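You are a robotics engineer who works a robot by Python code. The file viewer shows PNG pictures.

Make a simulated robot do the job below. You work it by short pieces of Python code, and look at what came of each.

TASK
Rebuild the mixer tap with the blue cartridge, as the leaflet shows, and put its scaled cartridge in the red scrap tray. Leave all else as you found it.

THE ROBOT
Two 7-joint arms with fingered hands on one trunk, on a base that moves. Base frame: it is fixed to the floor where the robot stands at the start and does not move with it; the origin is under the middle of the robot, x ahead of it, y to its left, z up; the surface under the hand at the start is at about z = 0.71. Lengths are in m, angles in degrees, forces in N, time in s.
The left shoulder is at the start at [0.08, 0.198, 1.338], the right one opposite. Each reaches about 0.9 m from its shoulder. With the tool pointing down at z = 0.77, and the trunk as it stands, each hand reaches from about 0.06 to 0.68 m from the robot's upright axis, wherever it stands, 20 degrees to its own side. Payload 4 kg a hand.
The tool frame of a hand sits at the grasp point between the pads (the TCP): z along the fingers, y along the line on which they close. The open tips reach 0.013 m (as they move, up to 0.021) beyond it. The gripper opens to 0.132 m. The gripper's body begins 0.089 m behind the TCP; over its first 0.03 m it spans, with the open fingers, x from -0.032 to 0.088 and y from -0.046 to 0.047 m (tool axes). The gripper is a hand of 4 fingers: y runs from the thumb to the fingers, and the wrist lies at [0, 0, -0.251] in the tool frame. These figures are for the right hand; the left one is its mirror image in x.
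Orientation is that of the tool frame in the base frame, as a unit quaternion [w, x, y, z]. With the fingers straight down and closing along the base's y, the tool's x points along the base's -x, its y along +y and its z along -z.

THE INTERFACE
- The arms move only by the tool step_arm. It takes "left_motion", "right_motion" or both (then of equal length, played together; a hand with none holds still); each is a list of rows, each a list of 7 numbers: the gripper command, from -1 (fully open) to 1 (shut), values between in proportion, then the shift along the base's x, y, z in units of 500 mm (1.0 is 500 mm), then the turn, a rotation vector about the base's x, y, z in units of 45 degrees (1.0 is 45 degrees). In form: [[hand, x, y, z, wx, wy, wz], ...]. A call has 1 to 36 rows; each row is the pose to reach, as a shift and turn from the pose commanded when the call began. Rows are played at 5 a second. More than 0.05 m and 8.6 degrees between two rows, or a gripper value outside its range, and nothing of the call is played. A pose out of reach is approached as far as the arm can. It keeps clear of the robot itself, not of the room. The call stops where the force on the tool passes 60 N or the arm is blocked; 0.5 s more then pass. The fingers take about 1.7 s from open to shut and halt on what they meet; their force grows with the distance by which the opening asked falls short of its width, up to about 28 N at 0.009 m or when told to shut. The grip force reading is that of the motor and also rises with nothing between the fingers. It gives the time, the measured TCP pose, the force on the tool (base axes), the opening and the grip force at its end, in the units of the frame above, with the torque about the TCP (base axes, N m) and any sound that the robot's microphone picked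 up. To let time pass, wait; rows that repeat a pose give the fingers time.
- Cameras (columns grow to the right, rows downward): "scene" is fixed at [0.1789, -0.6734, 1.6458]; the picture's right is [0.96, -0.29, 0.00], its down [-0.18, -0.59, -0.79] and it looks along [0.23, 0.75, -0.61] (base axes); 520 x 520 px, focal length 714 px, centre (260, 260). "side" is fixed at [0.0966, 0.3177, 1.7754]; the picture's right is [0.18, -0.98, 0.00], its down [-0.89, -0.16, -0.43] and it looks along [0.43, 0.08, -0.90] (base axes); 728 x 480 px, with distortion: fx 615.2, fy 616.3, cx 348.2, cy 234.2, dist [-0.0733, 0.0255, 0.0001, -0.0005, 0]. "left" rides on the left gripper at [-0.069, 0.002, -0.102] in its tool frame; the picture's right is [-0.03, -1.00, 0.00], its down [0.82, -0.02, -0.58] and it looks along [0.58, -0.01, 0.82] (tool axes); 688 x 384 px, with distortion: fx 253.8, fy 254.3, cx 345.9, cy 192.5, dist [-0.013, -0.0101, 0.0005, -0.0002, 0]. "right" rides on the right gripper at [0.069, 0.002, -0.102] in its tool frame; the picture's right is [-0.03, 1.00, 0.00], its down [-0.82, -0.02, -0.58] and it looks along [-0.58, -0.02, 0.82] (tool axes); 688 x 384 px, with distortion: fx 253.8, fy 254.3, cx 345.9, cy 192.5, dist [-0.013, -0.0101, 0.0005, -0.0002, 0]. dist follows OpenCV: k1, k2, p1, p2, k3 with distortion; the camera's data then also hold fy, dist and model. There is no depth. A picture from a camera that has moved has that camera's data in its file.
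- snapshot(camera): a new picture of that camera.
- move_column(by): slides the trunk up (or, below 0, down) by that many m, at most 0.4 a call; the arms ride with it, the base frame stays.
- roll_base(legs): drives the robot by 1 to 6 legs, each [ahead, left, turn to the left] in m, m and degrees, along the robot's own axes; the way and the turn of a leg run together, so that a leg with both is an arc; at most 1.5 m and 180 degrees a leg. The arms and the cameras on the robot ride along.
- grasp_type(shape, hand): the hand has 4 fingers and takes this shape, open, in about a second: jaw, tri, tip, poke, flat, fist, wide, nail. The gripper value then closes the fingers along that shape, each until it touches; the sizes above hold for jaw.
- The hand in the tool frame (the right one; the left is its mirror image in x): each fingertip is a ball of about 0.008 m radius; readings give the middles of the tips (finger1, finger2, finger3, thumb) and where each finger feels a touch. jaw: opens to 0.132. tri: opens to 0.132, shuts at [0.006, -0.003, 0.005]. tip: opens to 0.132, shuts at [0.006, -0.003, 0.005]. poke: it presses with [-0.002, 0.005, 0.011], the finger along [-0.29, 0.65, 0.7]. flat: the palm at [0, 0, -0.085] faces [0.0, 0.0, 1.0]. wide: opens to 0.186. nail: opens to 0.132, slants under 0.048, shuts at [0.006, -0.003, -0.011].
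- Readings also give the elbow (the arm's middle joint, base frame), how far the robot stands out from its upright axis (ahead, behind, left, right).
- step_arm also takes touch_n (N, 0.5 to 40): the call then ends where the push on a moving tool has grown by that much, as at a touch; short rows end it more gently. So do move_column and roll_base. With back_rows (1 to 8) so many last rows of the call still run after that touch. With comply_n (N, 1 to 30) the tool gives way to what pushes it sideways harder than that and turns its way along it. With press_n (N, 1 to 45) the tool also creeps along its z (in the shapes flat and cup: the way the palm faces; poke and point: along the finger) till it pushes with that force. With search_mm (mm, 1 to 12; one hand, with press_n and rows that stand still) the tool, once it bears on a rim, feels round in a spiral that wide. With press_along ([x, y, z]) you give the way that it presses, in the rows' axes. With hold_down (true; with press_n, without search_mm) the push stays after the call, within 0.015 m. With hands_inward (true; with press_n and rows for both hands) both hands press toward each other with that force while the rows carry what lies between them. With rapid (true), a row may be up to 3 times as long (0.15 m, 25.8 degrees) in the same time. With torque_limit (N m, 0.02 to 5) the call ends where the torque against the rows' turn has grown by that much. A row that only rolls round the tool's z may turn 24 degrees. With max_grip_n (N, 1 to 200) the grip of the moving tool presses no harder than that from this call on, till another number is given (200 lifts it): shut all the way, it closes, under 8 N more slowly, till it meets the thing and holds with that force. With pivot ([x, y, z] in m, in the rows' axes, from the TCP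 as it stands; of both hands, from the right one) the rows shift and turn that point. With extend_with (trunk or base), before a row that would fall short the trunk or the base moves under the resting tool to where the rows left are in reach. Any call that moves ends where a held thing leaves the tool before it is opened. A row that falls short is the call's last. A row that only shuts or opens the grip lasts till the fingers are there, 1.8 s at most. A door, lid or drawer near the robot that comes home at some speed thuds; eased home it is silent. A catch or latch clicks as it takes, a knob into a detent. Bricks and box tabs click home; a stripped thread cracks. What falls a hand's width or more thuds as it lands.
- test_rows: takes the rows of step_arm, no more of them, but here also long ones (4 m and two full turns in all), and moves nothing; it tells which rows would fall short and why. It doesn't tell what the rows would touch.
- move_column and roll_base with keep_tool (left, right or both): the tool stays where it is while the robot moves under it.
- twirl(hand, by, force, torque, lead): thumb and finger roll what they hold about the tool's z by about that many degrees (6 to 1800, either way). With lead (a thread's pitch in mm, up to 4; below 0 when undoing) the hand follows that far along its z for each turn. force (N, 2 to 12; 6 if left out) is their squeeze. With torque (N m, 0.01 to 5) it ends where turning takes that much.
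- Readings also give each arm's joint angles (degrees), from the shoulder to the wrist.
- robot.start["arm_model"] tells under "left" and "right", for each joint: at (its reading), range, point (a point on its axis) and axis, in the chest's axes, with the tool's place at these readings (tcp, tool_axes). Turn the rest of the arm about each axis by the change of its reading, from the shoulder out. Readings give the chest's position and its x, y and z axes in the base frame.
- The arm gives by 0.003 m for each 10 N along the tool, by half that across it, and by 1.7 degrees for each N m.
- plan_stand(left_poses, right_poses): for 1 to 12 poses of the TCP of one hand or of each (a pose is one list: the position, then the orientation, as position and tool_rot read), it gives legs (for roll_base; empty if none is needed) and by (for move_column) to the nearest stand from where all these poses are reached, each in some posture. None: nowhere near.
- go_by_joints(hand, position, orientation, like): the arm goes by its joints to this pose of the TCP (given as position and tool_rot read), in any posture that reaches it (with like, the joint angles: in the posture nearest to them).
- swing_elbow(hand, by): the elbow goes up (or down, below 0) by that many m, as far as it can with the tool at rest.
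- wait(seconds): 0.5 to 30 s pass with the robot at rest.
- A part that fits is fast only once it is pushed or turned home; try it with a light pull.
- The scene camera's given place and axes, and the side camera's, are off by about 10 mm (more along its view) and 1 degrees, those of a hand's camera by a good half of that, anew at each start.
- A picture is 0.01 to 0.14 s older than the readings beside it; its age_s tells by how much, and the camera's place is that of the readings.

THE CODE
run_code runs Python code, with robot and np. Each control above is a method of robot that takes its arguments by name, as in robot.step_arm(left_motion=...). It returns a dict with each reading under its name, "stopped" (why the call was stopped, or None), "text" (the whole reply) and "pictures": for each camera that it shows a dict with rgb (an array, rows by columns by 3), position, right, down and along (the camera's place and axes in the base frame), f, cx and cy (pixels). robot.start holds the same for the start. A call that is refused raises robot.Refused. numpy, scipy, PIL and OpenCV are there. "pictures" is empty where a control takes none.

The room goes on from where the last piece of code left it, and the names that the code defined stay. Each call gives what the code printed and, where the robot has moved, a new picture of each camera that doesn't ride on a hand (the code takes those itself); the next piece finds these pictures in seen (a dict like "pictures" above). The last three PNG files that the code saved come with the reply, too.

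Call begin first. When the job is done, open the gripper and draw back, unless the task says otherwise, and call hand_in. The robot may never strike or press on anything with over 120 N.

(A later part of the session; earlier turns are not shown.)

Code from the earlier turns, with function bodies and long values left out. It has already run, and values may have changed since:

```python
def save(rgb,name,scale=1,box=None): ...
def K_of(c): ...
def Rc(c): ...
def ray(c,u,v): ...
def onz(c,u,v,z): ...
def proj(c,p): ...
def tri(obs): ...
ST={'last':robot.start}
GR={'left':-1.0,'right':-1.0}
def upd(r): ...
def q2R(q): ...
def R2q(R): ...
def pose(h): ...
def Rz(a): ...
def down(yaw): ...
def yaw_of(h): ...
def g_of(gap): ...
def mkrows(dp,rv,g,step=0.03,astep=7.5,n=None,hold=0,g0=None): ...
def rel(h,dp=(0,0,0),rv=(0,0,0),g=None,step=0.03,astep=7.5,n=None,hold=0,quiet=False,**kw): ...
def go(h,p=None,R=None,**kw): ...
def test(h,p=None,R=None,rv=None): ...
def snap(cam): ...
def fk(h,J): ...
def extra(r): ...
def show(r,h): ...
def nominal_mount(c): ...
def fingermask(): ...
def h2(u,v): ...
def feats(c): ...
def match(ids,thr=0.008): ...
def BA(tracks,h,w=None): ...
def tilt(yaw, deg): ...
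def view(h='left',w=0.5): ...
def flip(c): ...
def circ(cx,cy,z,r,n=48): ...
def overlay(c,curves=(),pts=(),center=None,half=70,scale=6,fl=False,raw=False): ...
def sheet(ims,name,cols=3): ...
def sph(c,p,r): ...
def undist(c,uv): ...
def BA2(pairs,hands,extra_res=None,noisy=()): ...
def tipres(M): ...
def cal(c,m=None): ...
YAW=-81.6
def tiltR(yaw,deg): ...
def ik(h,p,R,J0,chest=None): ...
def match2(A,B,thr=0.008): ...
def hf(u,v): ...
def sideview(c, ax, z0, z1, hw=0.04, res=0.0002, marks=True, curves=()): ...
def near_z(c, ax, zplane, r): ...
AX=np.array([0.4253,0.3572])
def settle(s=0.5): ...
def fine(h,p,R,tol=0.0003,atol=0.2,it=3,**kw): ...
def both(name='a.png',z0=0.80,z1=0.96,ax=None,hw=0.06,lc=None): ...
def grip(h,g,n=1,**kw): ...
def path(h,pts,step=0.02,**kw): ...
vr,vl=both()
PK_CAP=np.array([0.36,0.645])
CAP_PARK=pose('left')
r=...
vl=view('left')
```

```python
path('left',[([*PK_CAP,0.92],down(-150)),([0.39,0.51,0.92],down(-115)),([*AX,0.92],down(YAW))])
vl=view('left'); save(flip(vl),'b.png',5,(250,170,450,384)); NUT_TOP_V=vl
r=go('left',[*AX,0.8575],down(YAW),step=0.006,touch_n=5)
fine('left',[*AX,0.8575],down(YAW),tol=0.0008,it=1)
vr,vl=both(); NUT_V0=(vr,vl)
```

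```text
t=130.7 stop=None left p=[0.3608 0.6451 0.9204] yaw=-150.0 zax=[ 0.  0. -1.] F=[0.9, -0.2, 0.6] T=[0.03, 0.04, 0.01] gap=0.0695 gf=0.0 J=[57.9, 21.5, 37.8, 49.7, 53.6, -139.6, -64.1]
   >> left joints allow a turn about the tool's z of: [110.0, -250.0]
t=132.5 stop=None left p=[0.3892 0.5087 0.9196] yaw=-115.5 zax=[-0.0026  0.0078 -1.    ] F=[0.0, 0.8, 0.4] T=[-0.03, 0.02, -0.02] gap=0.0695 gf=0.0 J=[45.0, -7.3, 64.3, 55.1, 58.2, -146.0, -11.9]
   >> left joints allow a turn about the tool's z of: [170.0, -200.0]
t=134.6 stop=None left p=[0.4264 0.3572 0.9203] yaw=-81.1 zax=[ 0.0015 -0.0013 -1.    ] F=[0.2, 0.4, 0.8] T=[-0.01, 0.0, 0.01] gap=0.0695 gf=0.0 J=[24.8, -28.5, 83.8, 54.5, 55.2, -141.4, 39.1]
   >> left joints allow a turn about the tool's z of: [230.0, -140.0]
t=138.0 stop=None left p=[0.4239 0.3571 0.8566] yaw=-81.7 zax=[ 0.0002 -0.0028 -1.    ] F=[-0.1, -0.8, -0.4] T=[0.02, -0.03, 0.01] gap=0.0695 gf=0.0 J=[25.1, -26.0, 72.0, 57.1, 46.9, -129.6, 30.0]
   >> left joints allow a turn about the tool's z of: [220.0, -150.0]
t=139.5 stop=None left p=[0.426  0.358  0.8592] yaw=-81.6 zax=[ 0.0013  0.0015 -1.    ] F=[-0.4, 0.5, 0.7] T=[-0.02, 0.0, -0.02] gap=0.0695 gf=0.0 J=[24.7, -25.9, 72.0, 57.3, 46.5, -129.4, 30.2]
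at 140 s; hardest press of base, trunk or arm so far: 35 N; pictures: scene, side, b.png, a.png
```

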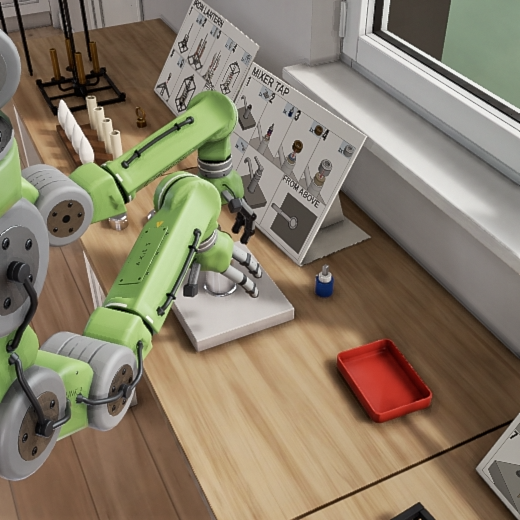

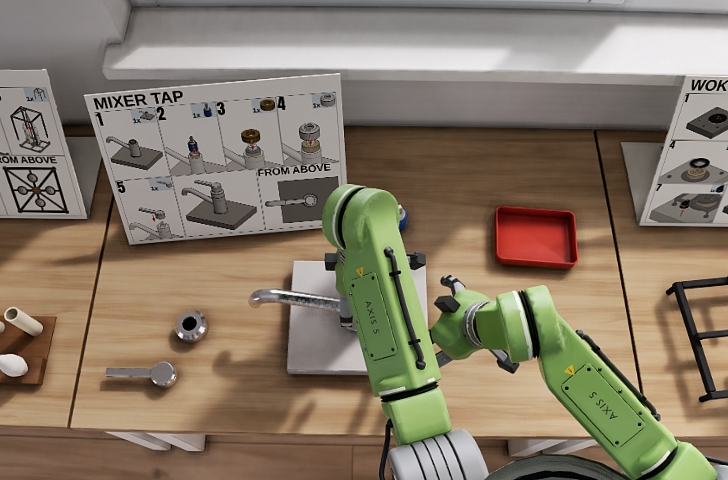

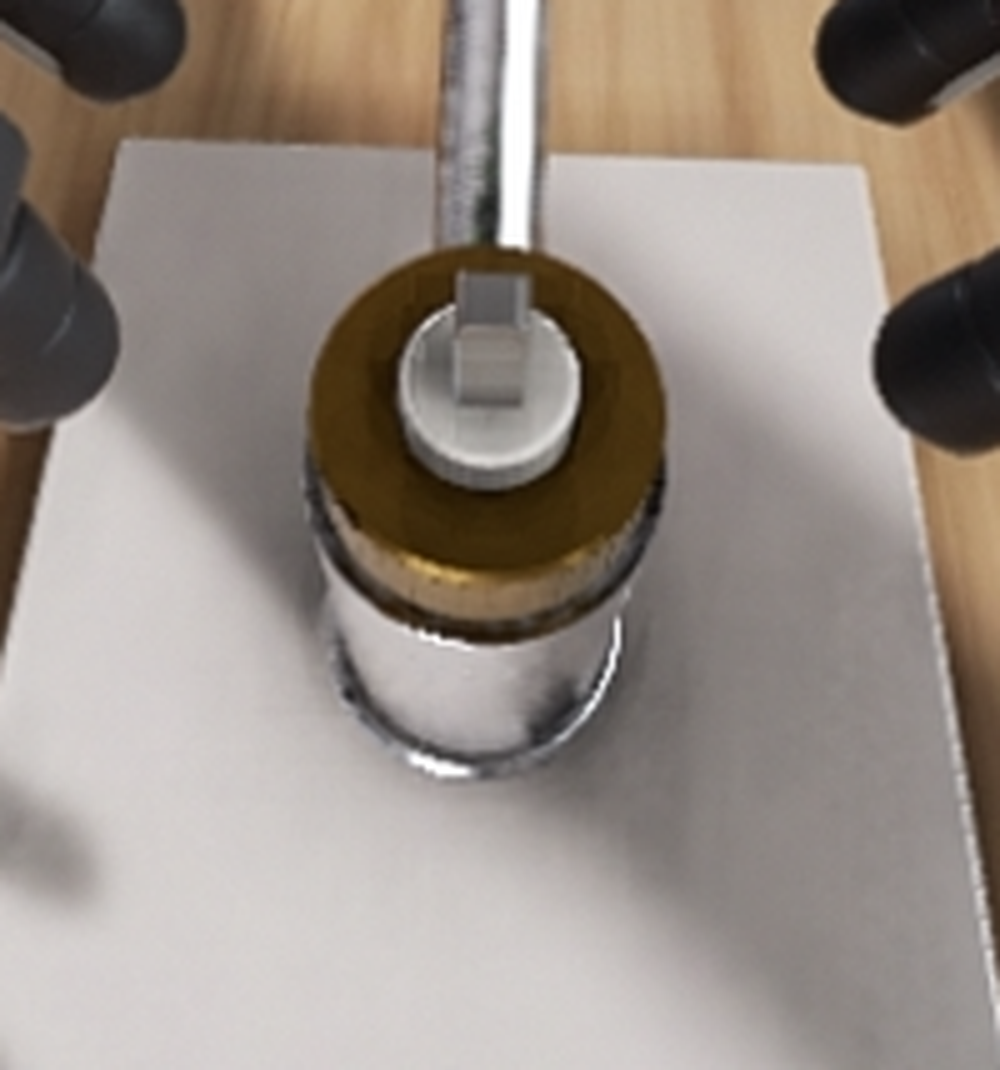

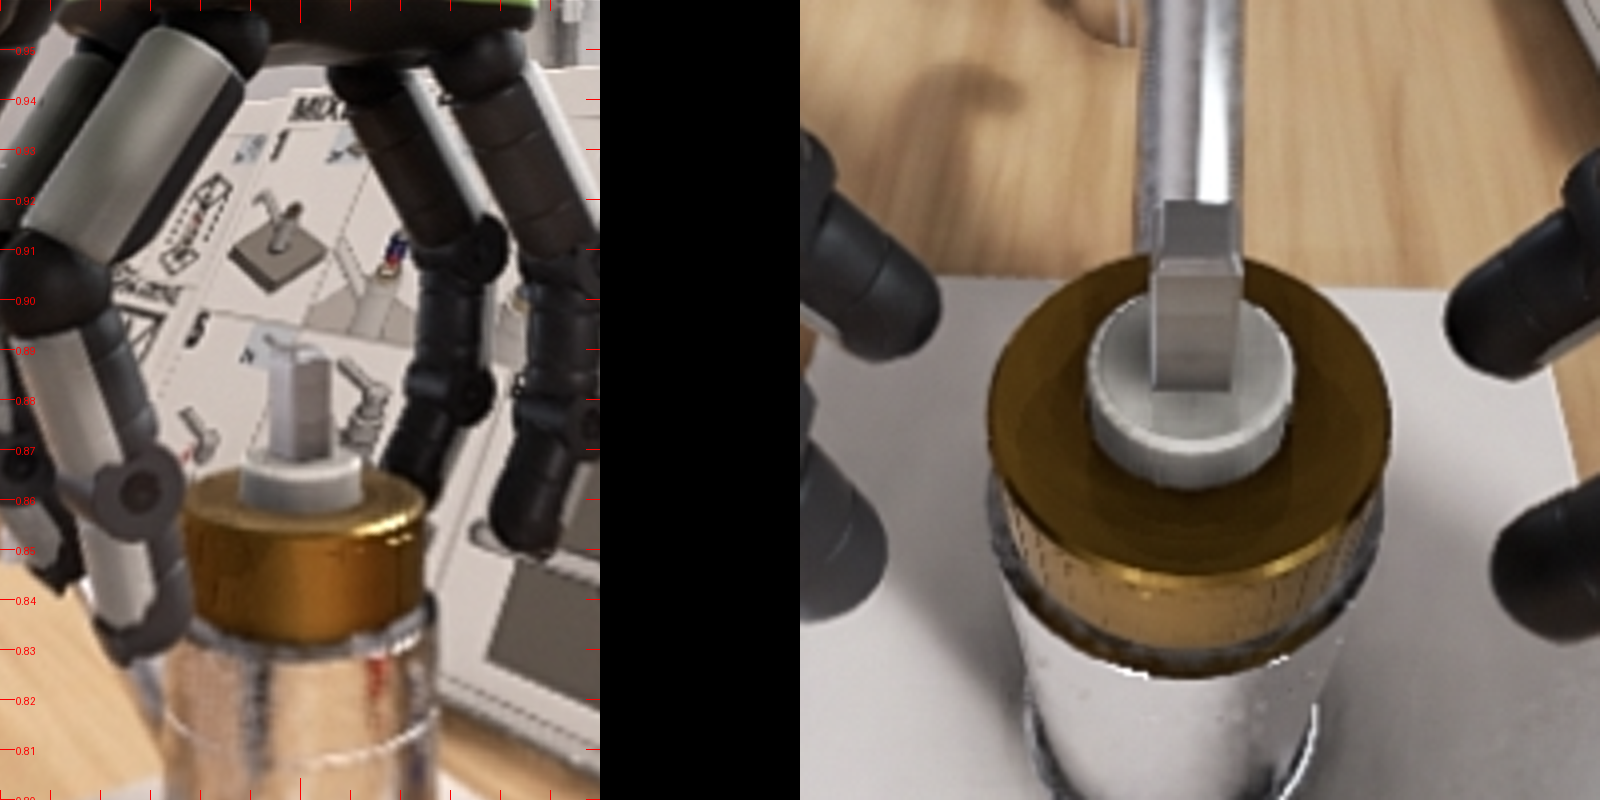

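```python
r=rel('left',[-0.0003,-0.0004,-0.002],hold=1)
r=grip('left',g_of(0.05))
r=grip('left',1.0,3,max_grip_n=16)
r=settle(); print(r['left_mean force'],r['left_touch'])
NUT_POSE=pose('left')
for k in range(4):
    r=rel('left',rv=[0,0,4],n=4,hold=1,torque_limit=0.5)
    if r['stopped']: break
vr,vl=both()
```

```text
t=140.5 stop=None left p=[0.4241 0.3575 0.8561] yaw=-81.6 zax=[ 0.0013  0.0015 -1.    ] F=[-0.6, 0.4, -0.4] T=[0.0, -0.02, -0.03] gap=0.0695 gf=0.0 J=[24.8, -25.9, 71.7, 57.3, 46.3, -129.0, 29.9]
   >> left joints allow a turn about the tool's z of: [220.0, -150.0]
t=142.0 stop=None left p=[0.4241 0.3576 0.8562] yaw=-81.6 zax=[ 0.0013  0.0015 -1.    ] F=[0.3, -0.3, 0.2] T=[-0.01, -0.03, -0.01] gap=0.0487 gf=0.0 J=[24.7, -25.9, 71.7, 57.4, 46.3, -129.0, 29.9]
   >> left joints allow a turn about the tool's z of: [220.0, -150.0]
   tips [[-0.0177, 0.0327, 0.0051], [0.0179, 0.0324, 0.0053], [0.0181, -0.0325, 0.005], [-0.0193, -0.0323, 0.0061]]
t=143.6 stop=None left p=[0.4243 0.3586 0.8567] yaw=-81.8 zax=[-0.0002  0.0028 -1.    ] F=[-1.1, 0.7, 0.0] T=[0.04, 0.02, -0.04] gap=0.0321 gf=10.7 J=[24.7, -25.8, 71.6, 57.3, 46.2, -128.9, 29.8]
   >> left_touch: [[-0.0164, 0.0185, 0.005], [0.0149, 0.0186, 0.0052], [0.0155, -0.0185, 0.0047], [-0.0158, -0.0189, 0.0053]]
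   >> left joints allow a turn about the tool's z of: [220.0, -150.0]
   tips [[-0.0177, 0.0232, 0.0048], [0.0185, 0.0228, 0.0042], [0.0185, -0.0231, 0.005], [-0.0189, -0.0235, 0.0044]]
[-1.9, 0.93, -0.13] [[-0.0155, 0.0193, 0.0048], [0.0151, 0.019, 0.0044], [0.0148, -0.0188, 0.0046], [-0.016, -0.019, 0.005]]
t=145.4 stop=None left p=[0.4244 0.3584 0.8566] yaw=-77.9 zax=[-0.0003  0.0028 -1.    ] F=[-3.2, 0.3, -0.8] T=[-0.02, 0.04, -0.15] gap=0.0316 gf=15.8 J=[24.7, -25.9, 72.3, 56.4, 46.0, -128.6, 33.6]
   >> left_touch: [[-0.0155, 0.0181, 0.0045], [0.0157, 0.0177, 0.0052], [0.0164, -0.0189, 0.0048], [-0.0166, -0.0181, 0.0052]]
   >> left joints allow a turn about the tool's z of: [230.0, -140.0]
t=146.5 stop=None left p=[0.4243 0.3584 0.8566] yaw=-74.2 zax=[ 0.0044 -0.0008 -1.    ] F=[-0.4, 0.0, -1.0] T=[-0.01, 0.05, -0.08] gap=0.0316 gf=16.0 J=[24.8, -26.5, 72.9, 56.1, 45.8, -128.1, 36.9]
   >> left_touch: [[-0.0161, 0.019, 0.0044], [0.0147, 0.0178, 0.0049], [0.0163, -0.0188, 0.005], [-0.0156, -0.0191, 0.0052]]
   >> left joints allow a turn about the tool's z of: [230.0, -140.0]
t=147.6 stop=None left p=[0.4242 0.3584 0.8566] yaw=-70.2 zax=[-0.0016  0.0012 -1.    ] F=[-1.6, -1.0, 0.3] T=[-0.01, 0.02, -0.07] gap=0.0316 gf=15.8 J=[24.7, -26.5, 73.6, 55.2, 45.5, -127.9, 40.8]
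   >> left_touch: [[-0.0163, 0.0195, 0.004], [0.0154, 0.0181, 0.0044], [0.0163, -0.0188, 0.0049], [-0.0163, -0.0193, 0.0051]]
   >> left joints allow a turn about the tool's z of: [230.0, -140.0]
t=148.7 stop=None left p=[0.4242 0.3584 0.8566] yaw=-66.1 zax=[-0.0023  0.0039 -1.    ] F=[-1.1, -0.6, 0.1] T=[-0.02, -0.03, -0.07] gap=0.0316 gf=16.2 J=[24.6, -26.7, 74.3, 54.4, 45.2, -127.6, 44.6]
   >> left_touch: [[-0.0161, 0.0197, 0.0039], [0.0153, 0.0178, 0.005], [0.0159, -0.0186, 0.0049], [-0.0156, -0.0191, 0.005]]
   >> left joints allow a turn about the tool's z of: [240.0, -130.0]
at 149 s; hardest press of base, trunk or arm so far: 35 N; pictures: scene, side, a.png
```

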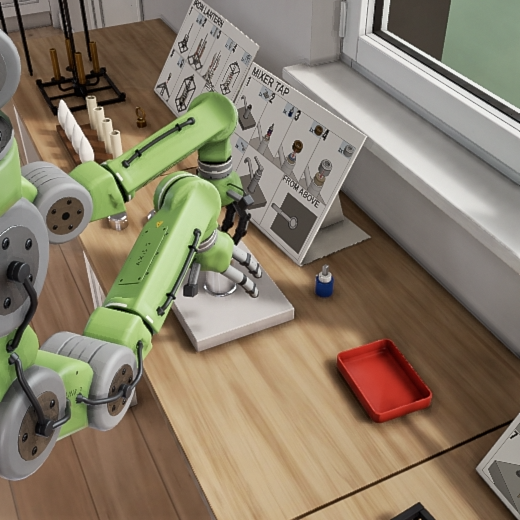

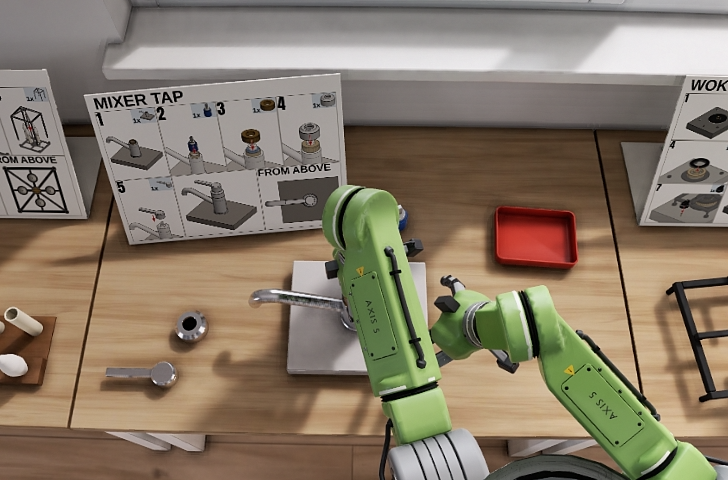

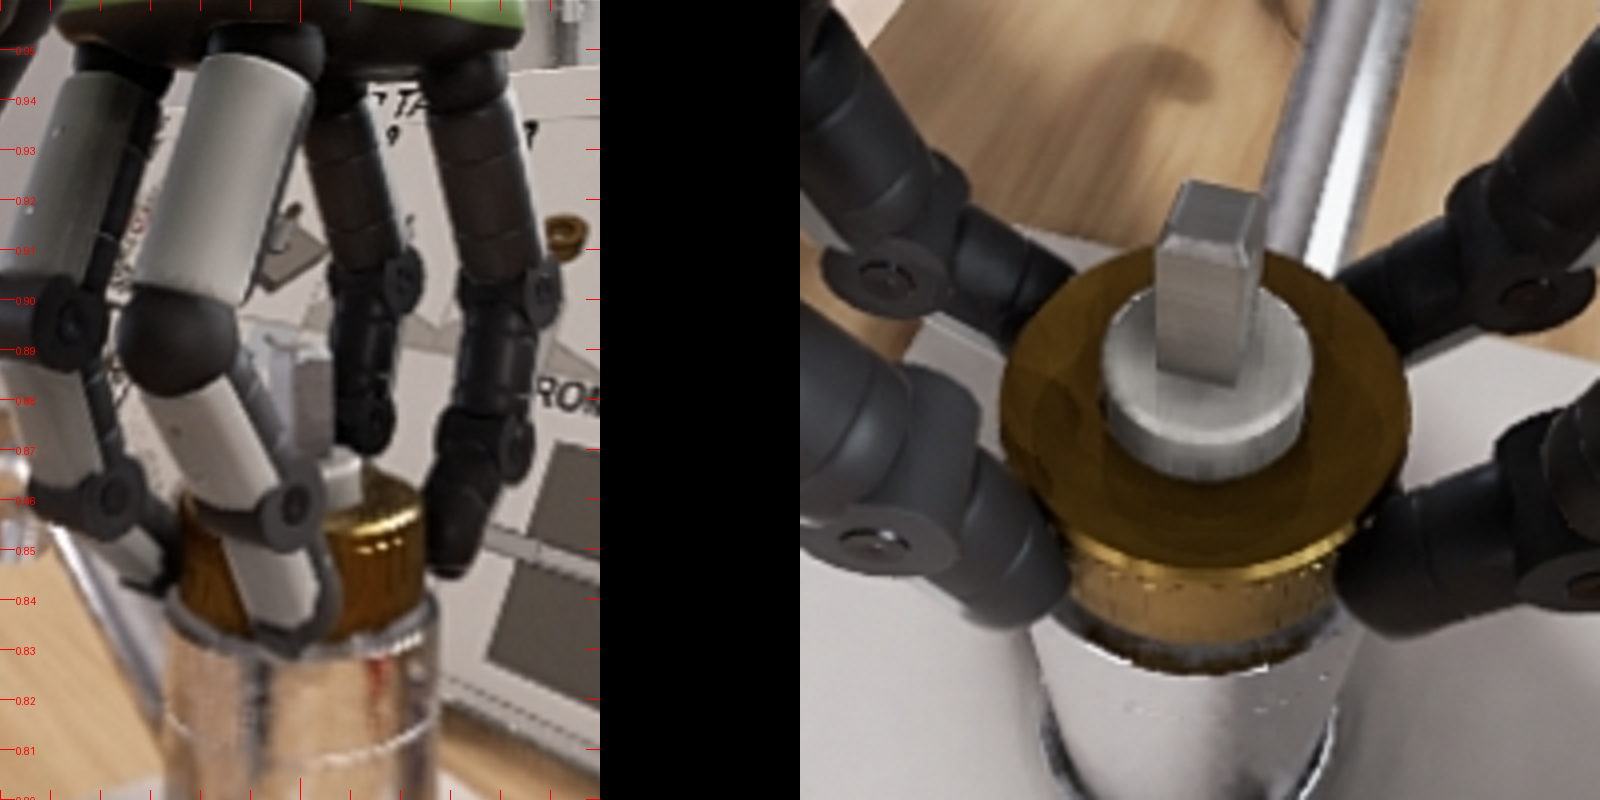

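```python
def brief(r,h='left'):
    snd=[l for l in r['text'].split('\n') if 'heard' in l or 'leant' in l]
    print(f"yaw={yaw_of(h):.1f} p={pose(h)[0]} F={r.get(h+'_mean force',r[h+'_contact_force'])} T={r[h+'_wrist_torque']} gap={r[h+'_finger_gap']} gf={r[h+'_gripper_force']} J2={r[h+'_joint angles'][1]} J7={r[h+'_joint angles'][6]}",r['stopped'] or '',*snd)
for k in range(7):
    r=rel('left',rv=[0,0,15],n=4,hold=3,torque_limit=0.4,quiet=True); brief(r)
    if r['stopped']: break
vr,vl=both()
```

```text
yaw=-51.0 p=[0.4243 0.3585 0.8569] F=[-1.92, -0.05, 0.27] T=[-0.03, 0.0, 0.01] gap=0.0305 gf=15.9 J2=-26.8 J7=59.9 
yaw=-36.0 p=[0.4241 0.3585 0.8568] F=[-3.25, 0.59, -0.24] T=[-0.02, 0.0, -0.05] gap=0.0306 gf=16.1 J2=-27.8 J7=74.0 
yaw=-20.7 p=[0.4241 0.3583 0.8569] F=[-2.51, -0.2, 0.3] T=[-0.04, 0.02, 0.06] gap=0.0301 gf=15.7 J2=-28.9 J7=88.0 
yaw=-5.6 p=[0.4242 0.3582 0.8569] F=[-2.7, 0.1, -0.01] T=[-0.04, 0.0, -0.05] gap=0.0303 gf=16.3 J2=-29.5 J7=102.5 
yaw=9.2 p=[0.4243 0.3582 0.8569] F=[-3.44, -0.32, 0.0] T=[-0.05, -0.03, -0.02] gap=0.0303 gf=16.0 J2=-30.2 J7=116.3 
yaw=24.1 p=[0.4244 0.3581 0.857 ] F=[-2.45, -0.71, 0.26] T=[0.0, -0.02, 0.0] gap=0.0309 gf=16.1 J2=-31.0 J7=130.9 
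yaw=39.4 p=[0.4254 0.3569 0.8557] F=[-2.15, -0.19, 0.37] T=[-0.01, -0.04, 0.06] gap=0.0305 gf=11.6 J2=-30.9 J7=146.2
at 161 s; hardest press of base, trunk or arm so far: 35 N; pictures: scene, side, a.png
```

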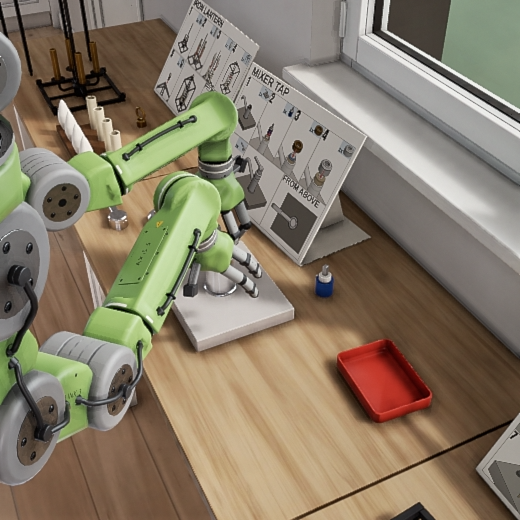

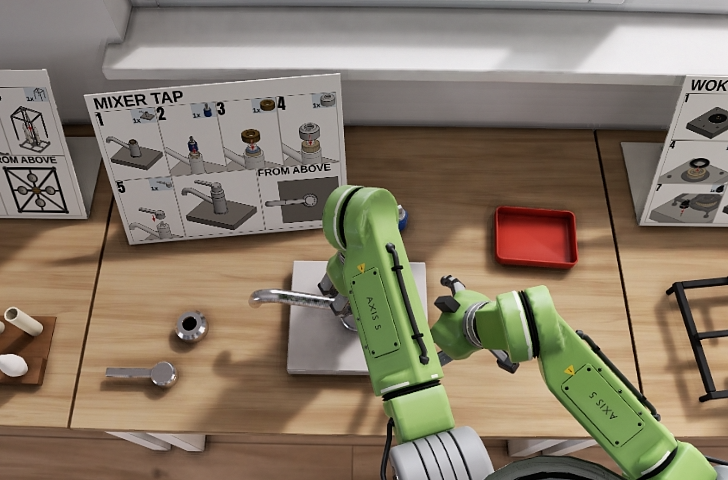

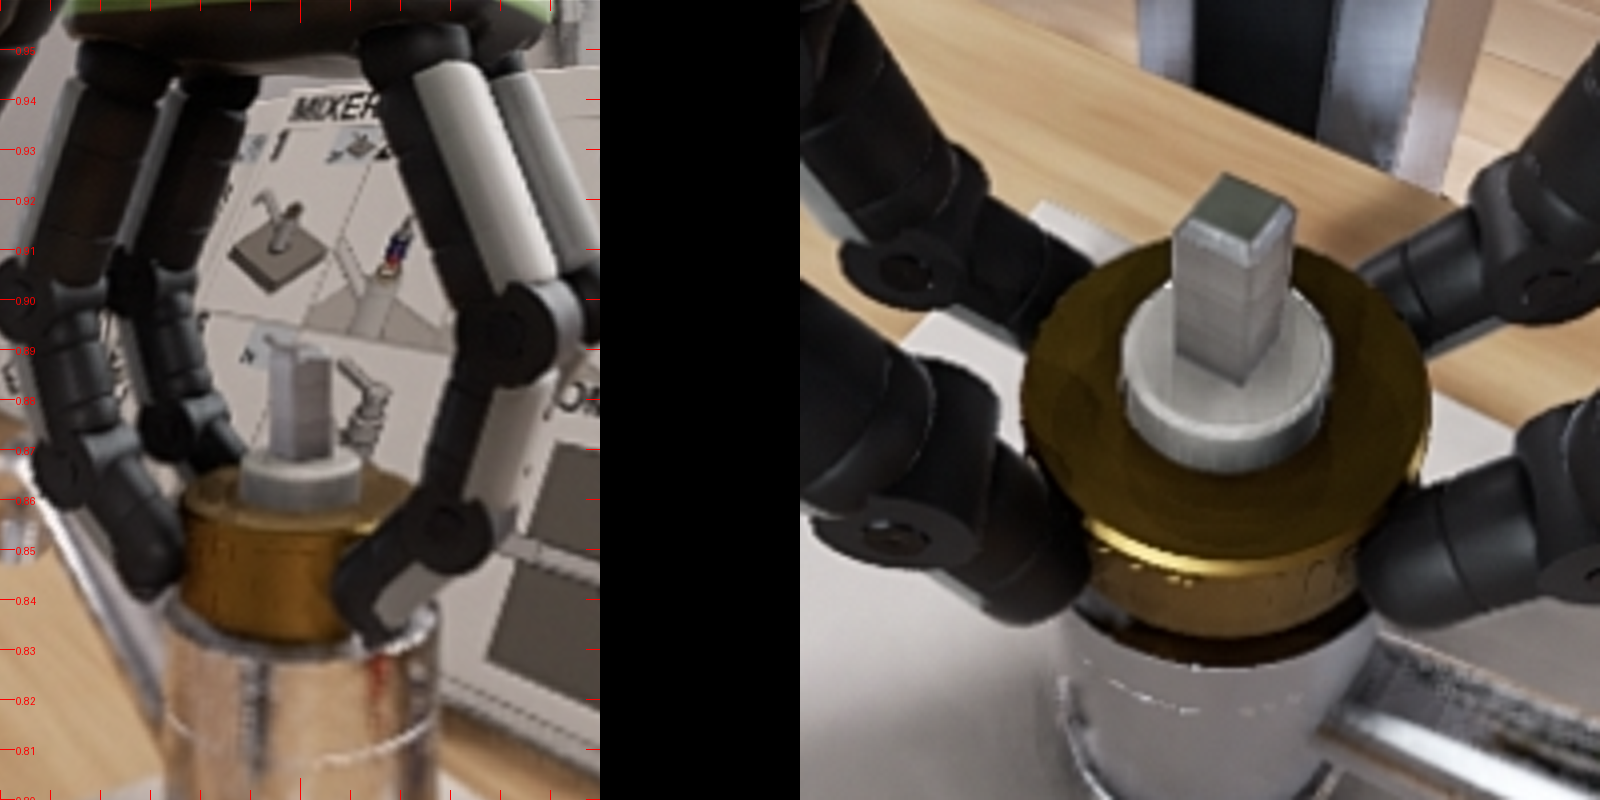

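```python
TURNED=121
r=rel('left',[-0.0006,0,0.0],n=1,hold=3,quiet=True); brief(r)
for k in range(3):
    r=rel('left',[0,0,0.001],n=1,hold=3,quiet=True); brief(r)
    if r['left_mean force'][2]<-4: break
vr,vl=both()
```

```text
yaw=39.4 p=[0.4254 0.3569 0.8556] F=[-0.11, -0.42, 0.02] T=[-0.02, -0.03, 0.01] gap=0.0311 gf=11.5 J2=-31.1 J7=146.1 
yaw=39.3 p=[0.4252 0.3571 0.8559] F=[1.44, -0.73, -0.05] T=[-0.01, -0.06, 0.02] gap=0.031 gf=14.4 J2=-31.4 J7=146.0 
yaw=39.5 p=[0.4251 0.3571 0.8559] F=[1.64, -1.52, -3.05] T=[-0.01, -0.02, 0.05] gap=0.0309 gf=15.3 J2=-31.4 J7=146.1 
yaw=39.5 p=[0.425  0.3572 0.856 ] F=[3.62, -1.65, -5.15] T=[-0.01, -0.04, 0.03] gap=0.031 gf=16.2 J2=-31.6 J7=146.1
at 166 s; hardest press of base, trunk or arm so far: 35 N; pictures: scene, side, a.png
```

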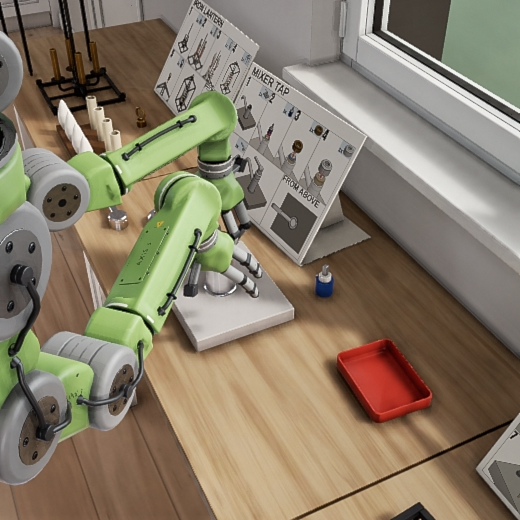

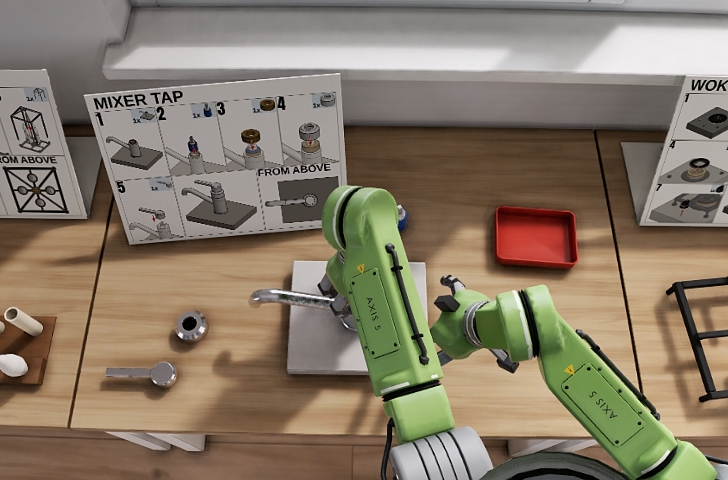

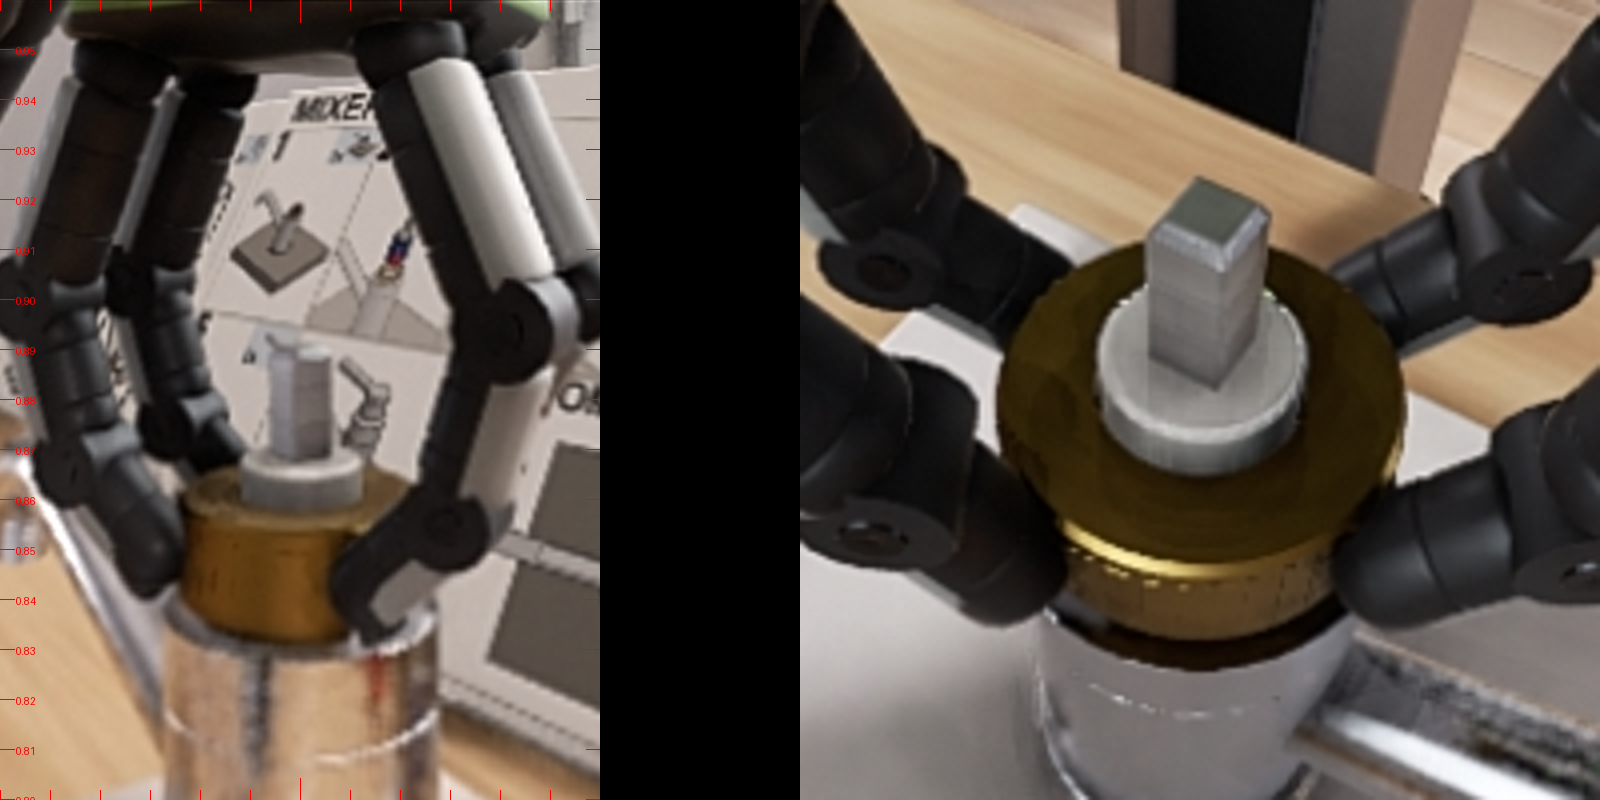

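```python
r=rel('left',[0.0002,0,-0.003],n=2,hold=2,quiet=True); brief(r)
r=grip('left',g_of(0.052),2)
r=upd(robot.move_column(by=0.06,keep_tool='both')); show(r,'left'); show(r,'right')
r=rel('left',rv=[0,0,-121],n=8,hold=2); 
r=settle(); show(r,'left')
vr,vl=both()
```

```text
yaw=39.5 p=[0.4251 0.3572 0.8558] F=[1.22, -1.55, -0.26] T=[-0.03, -0.04, 0.03] gap=0.0306 gf=11.0 J2=-31.2 J7=146.1 
t=168.9 stop=None left p=[0.4238 0.358  0.8569] yaw=39.3 zax=[-0.0038 -0.0013 -1.    ] F=[-0.5, 0.1, 0.2] T=[-0.02, -0.02, -0.01] gap=0.0517 gf=0.1 J=[24.8, -31.2, 86.4, 42.7, 41.4, -121.1, 146.1]
   >> left joints allow a turn about the tool's z of: [350.0, -30.0]
   tips [[-0.0173, 0.0349, 0.0053], [0.0185, 0.0333, 0.005], [0.0182, -0.0337, 0.0054], [-0.0181, -0.0341, 0.005]]
t=171.7 stop=None left p=[0.424  0.3579 0.8546] yaw=39.3 zax=[-0.0044  0.0005 -1.    ] F=[-0.5, -0.3, -1.3] T=[-0.01, -0.01, -0.03] gap=0.0517 gf=0.1 J=[24.8, -29.3, 80.8, 41.8, 37.7, -114.5, 142.4]
t=171.7 stop=None right p=[0.3847 0.2448 0.8655] yaw=61.9 zax=[ 0.2101  0.3808 -0.9005] F=[-0.2, -0.4, 0.8] T=[-0.01, -0.01, -0.02] gap=0.1319 gf=0.0 J=[-53.9, -6.5, 48.2, 57.2, 157.9, 87.2, 56.1]
t=174.1 stop=None left p=[0.4241 0.358  0.8544] yaw=-81.7 zax=[-0.0013 -0.0015 -1.    ] F=[0.3, -0.2, 0.6] T=[0.0, 0.0, 0.03] gap=0.0517 gf=0.1 J=[24.9, -24.9, 68.7, 54.9, 42.4, -122.4, 25.7]
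   >> left joints allow a turn about the tool's z of: [210.0, -150.0]
t=174.6 stop=None left p=[0.4241 0.358  0.8545] yaw=-81.6 zax=[-0.0011 -0.0043 -1.    ] F=[-0.5, 0.2, 1.1] T=[-0.02, 0.01, 0.0] gap=0.0517 gf=0.2 J=[24.9, -24.9, 68.7, 54.9, 42.4, -122.4, 25.8]
at 175 s; hardest press of base, trunk or arm so far: 35 N; pictures: scene, side, a.png
```

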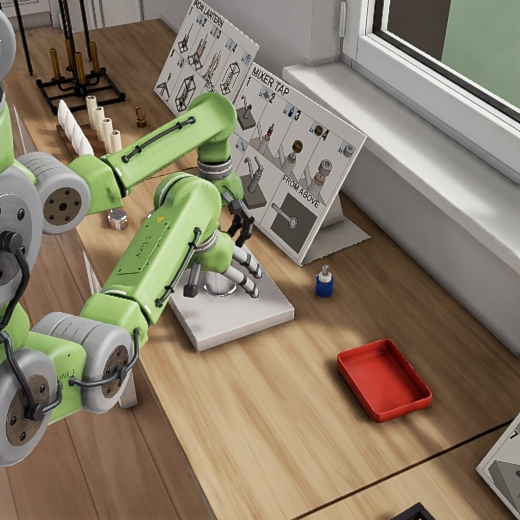

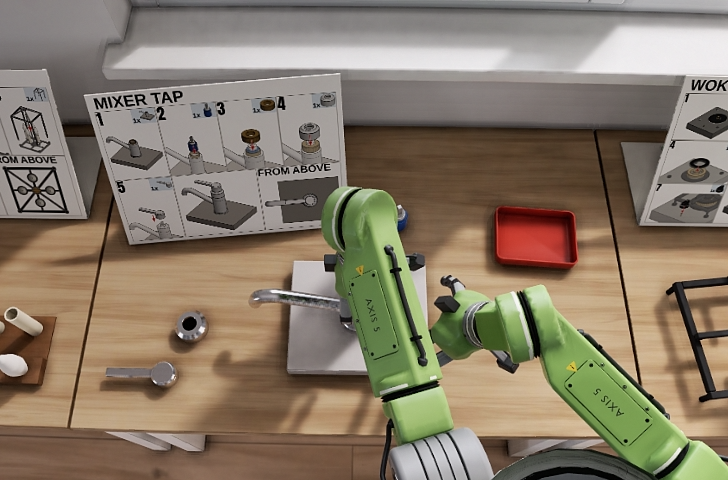

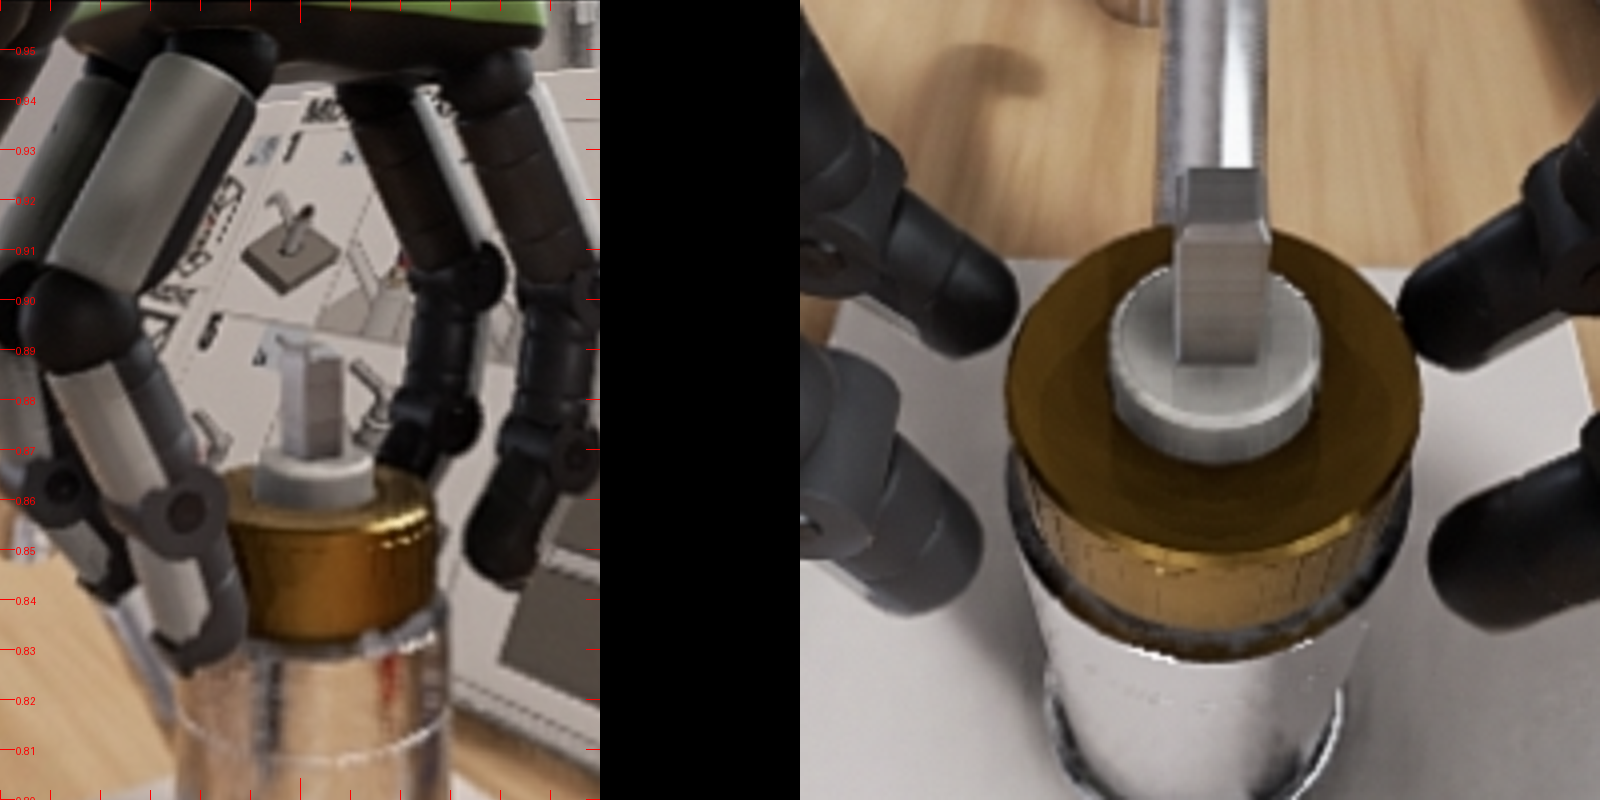

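```python
def pulltest(lim=3.5,n=5):
    up=0
    for k in range(n):
        r=rel('left',[0,0,0.001],n=1,hold=3,quiet=True); up+=0.001
        if r['left_mean force'][2]<-lim:
            print('  pull',up,r['left_mean force']); r=rel('left',[0,0,-up],n=2,hold=1,quiet=True); return False
    print('  free?',r['left_mean force']); return True
def unscrew_stroke(lift=0.0005):
    global TURNED
    GR['left']=1.0
    r=upd(robot.step_arm(left_motion=[[1,0,0,0,0,0,0]]*4,max_grip_n=12)); brief(r); print('   ',r.get('left_touch'))
    for k in range(3):
        r=rel('left',[0,0,lift/3],rv=[0,0,40],n=6,hold=3,torque_limit=0.4,quiet=True); brief(r); TURNED+=40
        if r['stopped']: raise RuntimeError
    if pulltest(): return True
    GR['left']=g_of(0.052); r=upd(robot.step_arm(left_motion=[[GR['left'],0,0,0,0,0,0]]*2))
    r=rel('left',rv=[0,0,-120],n=8,hold=2,quiet=True); brief(r)
    if r['stopped']: raise RuntimeError
    return False
r=rel('left',[0,0,0.002],hold=1,quiet=True)
for s in range(2):
    free=unscrew_stroke(); print('TURNED',TURNED,free)
    if free: break
vr,vl=both()
```

```text
yaw=-81.7 p=[0.4241 0.3579 0.8557] F=[-0.5, 0.05, 0.13] T=[-0.05, 0.02, -0.02] gap=0.0309 gf=9.7 J2=-25.1 J7=25.9 
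    [[-0.0151, 0.0206, 0.0046], [0.0138, 0.0191, 0.0044], [0.0155, -0.0178, 0.006], [-0.0152, -0.0191, 0.0044]]
yaw=-41.9 p=[0.4244 0.3574 0.8558] F=[-1.96, -0.36, 0.5] T=[-0.01, 0.01, -0.03] gap=0.0307 gf=11.9 J2=-27.3 J7=64.3 
yaw=-1.9 p=[0.4234 0.3577 0.8574] F=[1.37, -2.2, -0.08] T=[-0.01, -0.05, 0.0] gap=0.0307 gf=12.1 J2=-29.6 J7=102.4 
yaw=38.4 p=[0.4239 0.3576 0.8575] F=[1.57, -0.99, 0.12] T=[0.03, -0.09, -0.03] gap=0.0307 gf=12.3 J2=-30.7 J7=141.2 
  pull 0.002 [1.72, -1.54, -5.07]
yaw=-81.8 p=[0.4243 0.357  0.8584] F=[0.19, -0.04, 0.17] T=[0.0, -0.02, -0.01] gap=0.0517 gf=0.0 J2=-27.0 J7=25.8 
TURNED 241 False
yaw=-81.7 p=[0.4237 0.3564 0.8571] F=[-0.25, -0.16, 0.2] T=[-0.02, -0.03, -0.01] gap=0.0309 gf=12.2 J2=-27.1 J7=25.8 
    [[-0.0147, 0.0185, 0.0049], [0.0163, 0.0188, 0.0051], [0.0151, -0.0181, 0.005], [-0.0162, -0.0176, 0.0049]]
yaw=-41.8 p=[0.4239 0.356  0.8572] F=[1.63, -1.26, 0.19] T=[-0.05, -0.02, -0.02] gap=0.0308 gf=11.6 J2=-29.4 J7=63.8 
yaw=-1.6 p=[0.4256 0.3562 0.8571] F=[3.96, -1.31, -0.15] T=[-0.02, -0.07, 0.02] gap=0.0312 gf=12.2 J2=-31.2 J7=102.0 
yaw=38.5 p=[0.4258 0.3567 0.8573] F=[4.15, -1.16, 0.24] T=[-0.06, -0.03, -0.05] gap=0.0312 gf=12.0 J2=-31.7 J7=142.3 
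  pull 0.002 [3.12, -0.48, -3.87]
yaw=-81.9 p=[0.4242 0.3571 0.8577] F=[0.12, -0.06, -0.04] T=[-0.02, 0.0, -0.01] gap=0.0514 gf=0.0 J2=-27.4 J7=27.0 
TURNED 361 False
at 207 s; hardest press of base, trunk or arm so far: 35 N; pictures: scene, side, a.png
```

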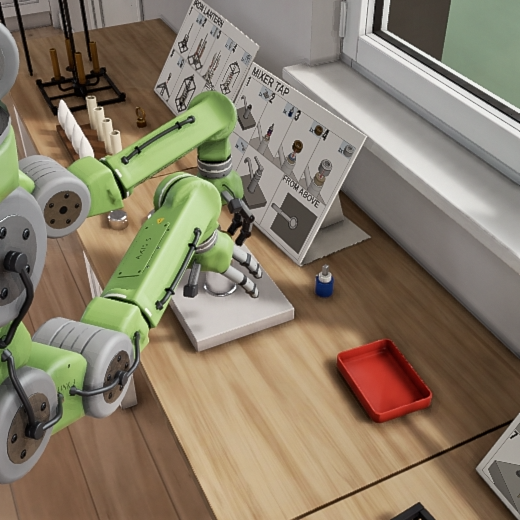

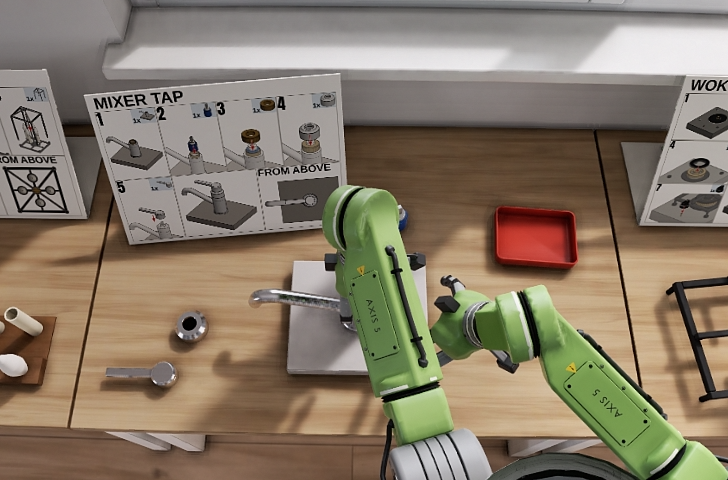

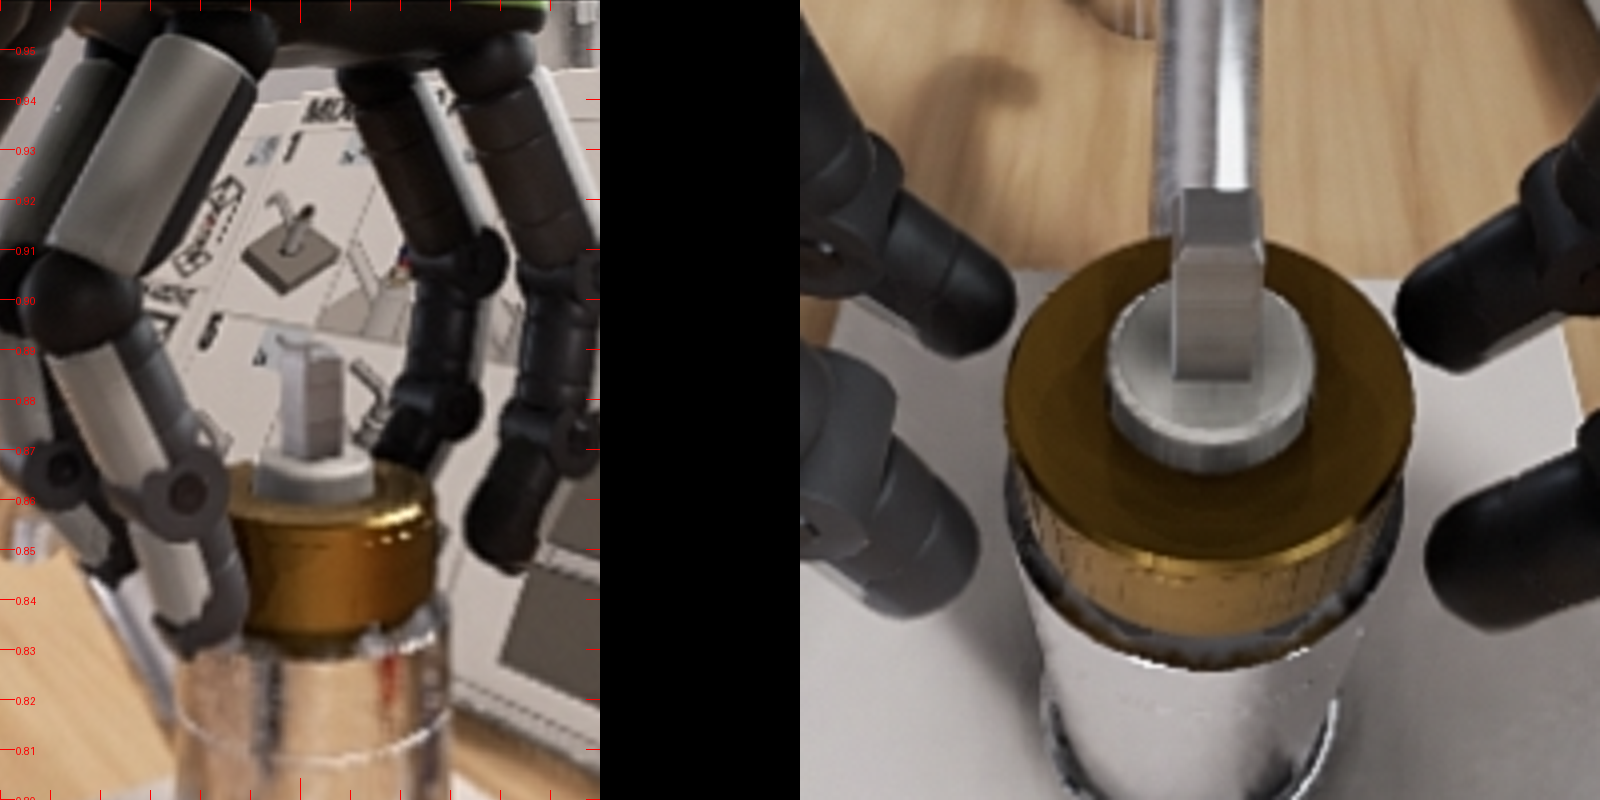

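```python
r=upd(robot.swing_elbow(hand='left',by=-0.015)); show(r,'left'); print(r['left_elbow'])
r=rel('left',[0.0006,0,0],hold=1,quiet=True)
for s in range(3):
    free=unscrew_stroke(); print('TURNED',TURNED,free)
    if free: break
vr,vl=both()
```

```text
t=207.5 stop=None left p=[0.4242 0.3571 0.8577] yaw=-81.8 zax=[-0.0002  0.0028 -1.    ] F=[0.3, -0.2, -0.1] T=[0.02, -0.01, 0.04] gap=0.0514 gf=0.1 J=[24.7, -27.4, 75.1, 52.7, 43.4, -124.6, 27.1]
[0.1433, 0.2264, 1.0906]
yaw=-81.9 p=[0.4242 0.3575 0.8572] F=[-0.61, -0.25, 0.1] T=[-0.04, 0.0, -0.04] gap=0.0309 gf=11.4 J2=-27.3 J7=27.1 
    [[-0.0158, 0.0192, 0.0049], [0.016, 0.0187, 0.0051], [0.0147, -0.0195, 0.0054], [-0.0157, -0.0182, 0.005]]
yaw=-41.9 p=[0.4244 0.3571 0.8576] F=[-1.95, -0.27, 0.04] T=[0.02, -0.02, -0.02] gap=0.0307 gf=11.9 J2=-29.4 J7=64.9 
yaw=-1.8 p=[0.4249 0.3577 0.8572] F=[1.44, -0.96, 0.16] T=[-0.02, -0.04, -0.04] gap=0.0302 gf=11.8 J2=-31.7 J7=103.0 
yaw=38.3 p=[0.4251 0.3579 0.8572] F=[1.52, -1.39, -0.02] T=[-0.04, -0.02, -0.01] gap=0.0308 gf=11.9 J2=-32.6 J7=141.1 
  pull 0.002 [1.23, -0.82, -4.01]
yaw=-81.8 p=[0.4245 0.3587 0.8583] F=[0.52, 0.01, 0.06] T=[0.0, 0.02, -0.02] gap=0.0514 gf=0.1 J2=-28.9 J7=25.4 
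TURNED 481 False
yaw=-81.6 p=[0.4257 0.3578 0.8586] F=[0.06, -0.54, -0.04] T=[-0.05, 0.02, 0.0] gap=0.0312 gf=8.3 J2=-28.9 J7=25.5 
    [[-0.0155, 0.0194, 0.005], [0.0139, 0.0199, 0.0051], [0.0156, -0.0188, 0.005], [-0.0152, -0.0184, 0.0048]]
yaw=-41.9 p=[0.4258 0.3576 0.859 ] F=[-0.62, 0.79, -0.19] T=[-0.04, -0.01, -0.04] gap=0.0308 gf=8.3 J2=-30.9 J7=63.3 
yaw=-1.8 p=[0.4235 0.3573 0.8597] F=[-0.95, -0.83, 0.18] T=[-0.06, -0.05, -0.07] gap=0.0298 gf=9.2 J2=-32.6 J7=101.4 
yaw=38.3 p=[0.4233 0.3574 0.86  ] F=[0.56, -1.23, 0.15] T=[0.06, -0.03, -0.03] gap=0.0295 gf=8.5 J2=-33.6 J7=139.5 
  pull 0.003 [-0.19, -1.1, -5.92]
yaw=-81.6 p=[0.426  0.3571 0.8585] F=[-0.01, 0.01, -0.06] T=[0.04, 0.0, 0.01] gap=0.0514 gf=0.0 J2=-30.4 J7=24.2 
TURNED 601 False
yaw=-81.6 p=[0.4243 0.3565 0.8587] F=[-0.62, -0.36, 0.03] T=[-0.05, 0.03, -0.05] gap=0.0313 gf=12.8 J2=-30.4 J7=24.2 
    [[-0.0153, 0.0173, 0.0048], [0.0156, 0.0189, 0.005], [0.0144, -0.0183, 0.0054], [-0.0158, -0.0189, 0.0051]]
yaw=-41.7 p=[0.4242 0.3564 0.8589] F=[0.41, -0.84, 0.17] T=[-0.07, -0.01, -0.02] gap=0.0312 gf=8.1 J2=-32.1 J7=61.9 
yaw=-1.6 p=[0.4243 0.3565 0.8591] F=[1.15, -0.68, 0.14] T=[-0.04, -0.06, -0.01] gap=0.0312 gf=8.1 J2=-33.4 J7=100.3 
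yaw=38.3 p=[0.4259 0.358  0.8602] F=[1.37, -0.6, 0.26] T=[0.0, -0.05, -0.08] gap=0.0306 gf=7.9 J2=-33.4 J7=139.5 
  pull 0.002 [-0.79, -0.99, -5.17]
yaw=-81.7 p=[0.4257 0.3579 0.8607] F=[0.02, -0.2, 0.09] T=[0.02, -0.01, -0.01] gap=0.0518 gf=0.0 J2=-30.7 J7=24.0 
TURNED 721 False
at 255 s; hardest press of base, trunk or arm so far: 35 N; pictures: scene, side, a.png
```

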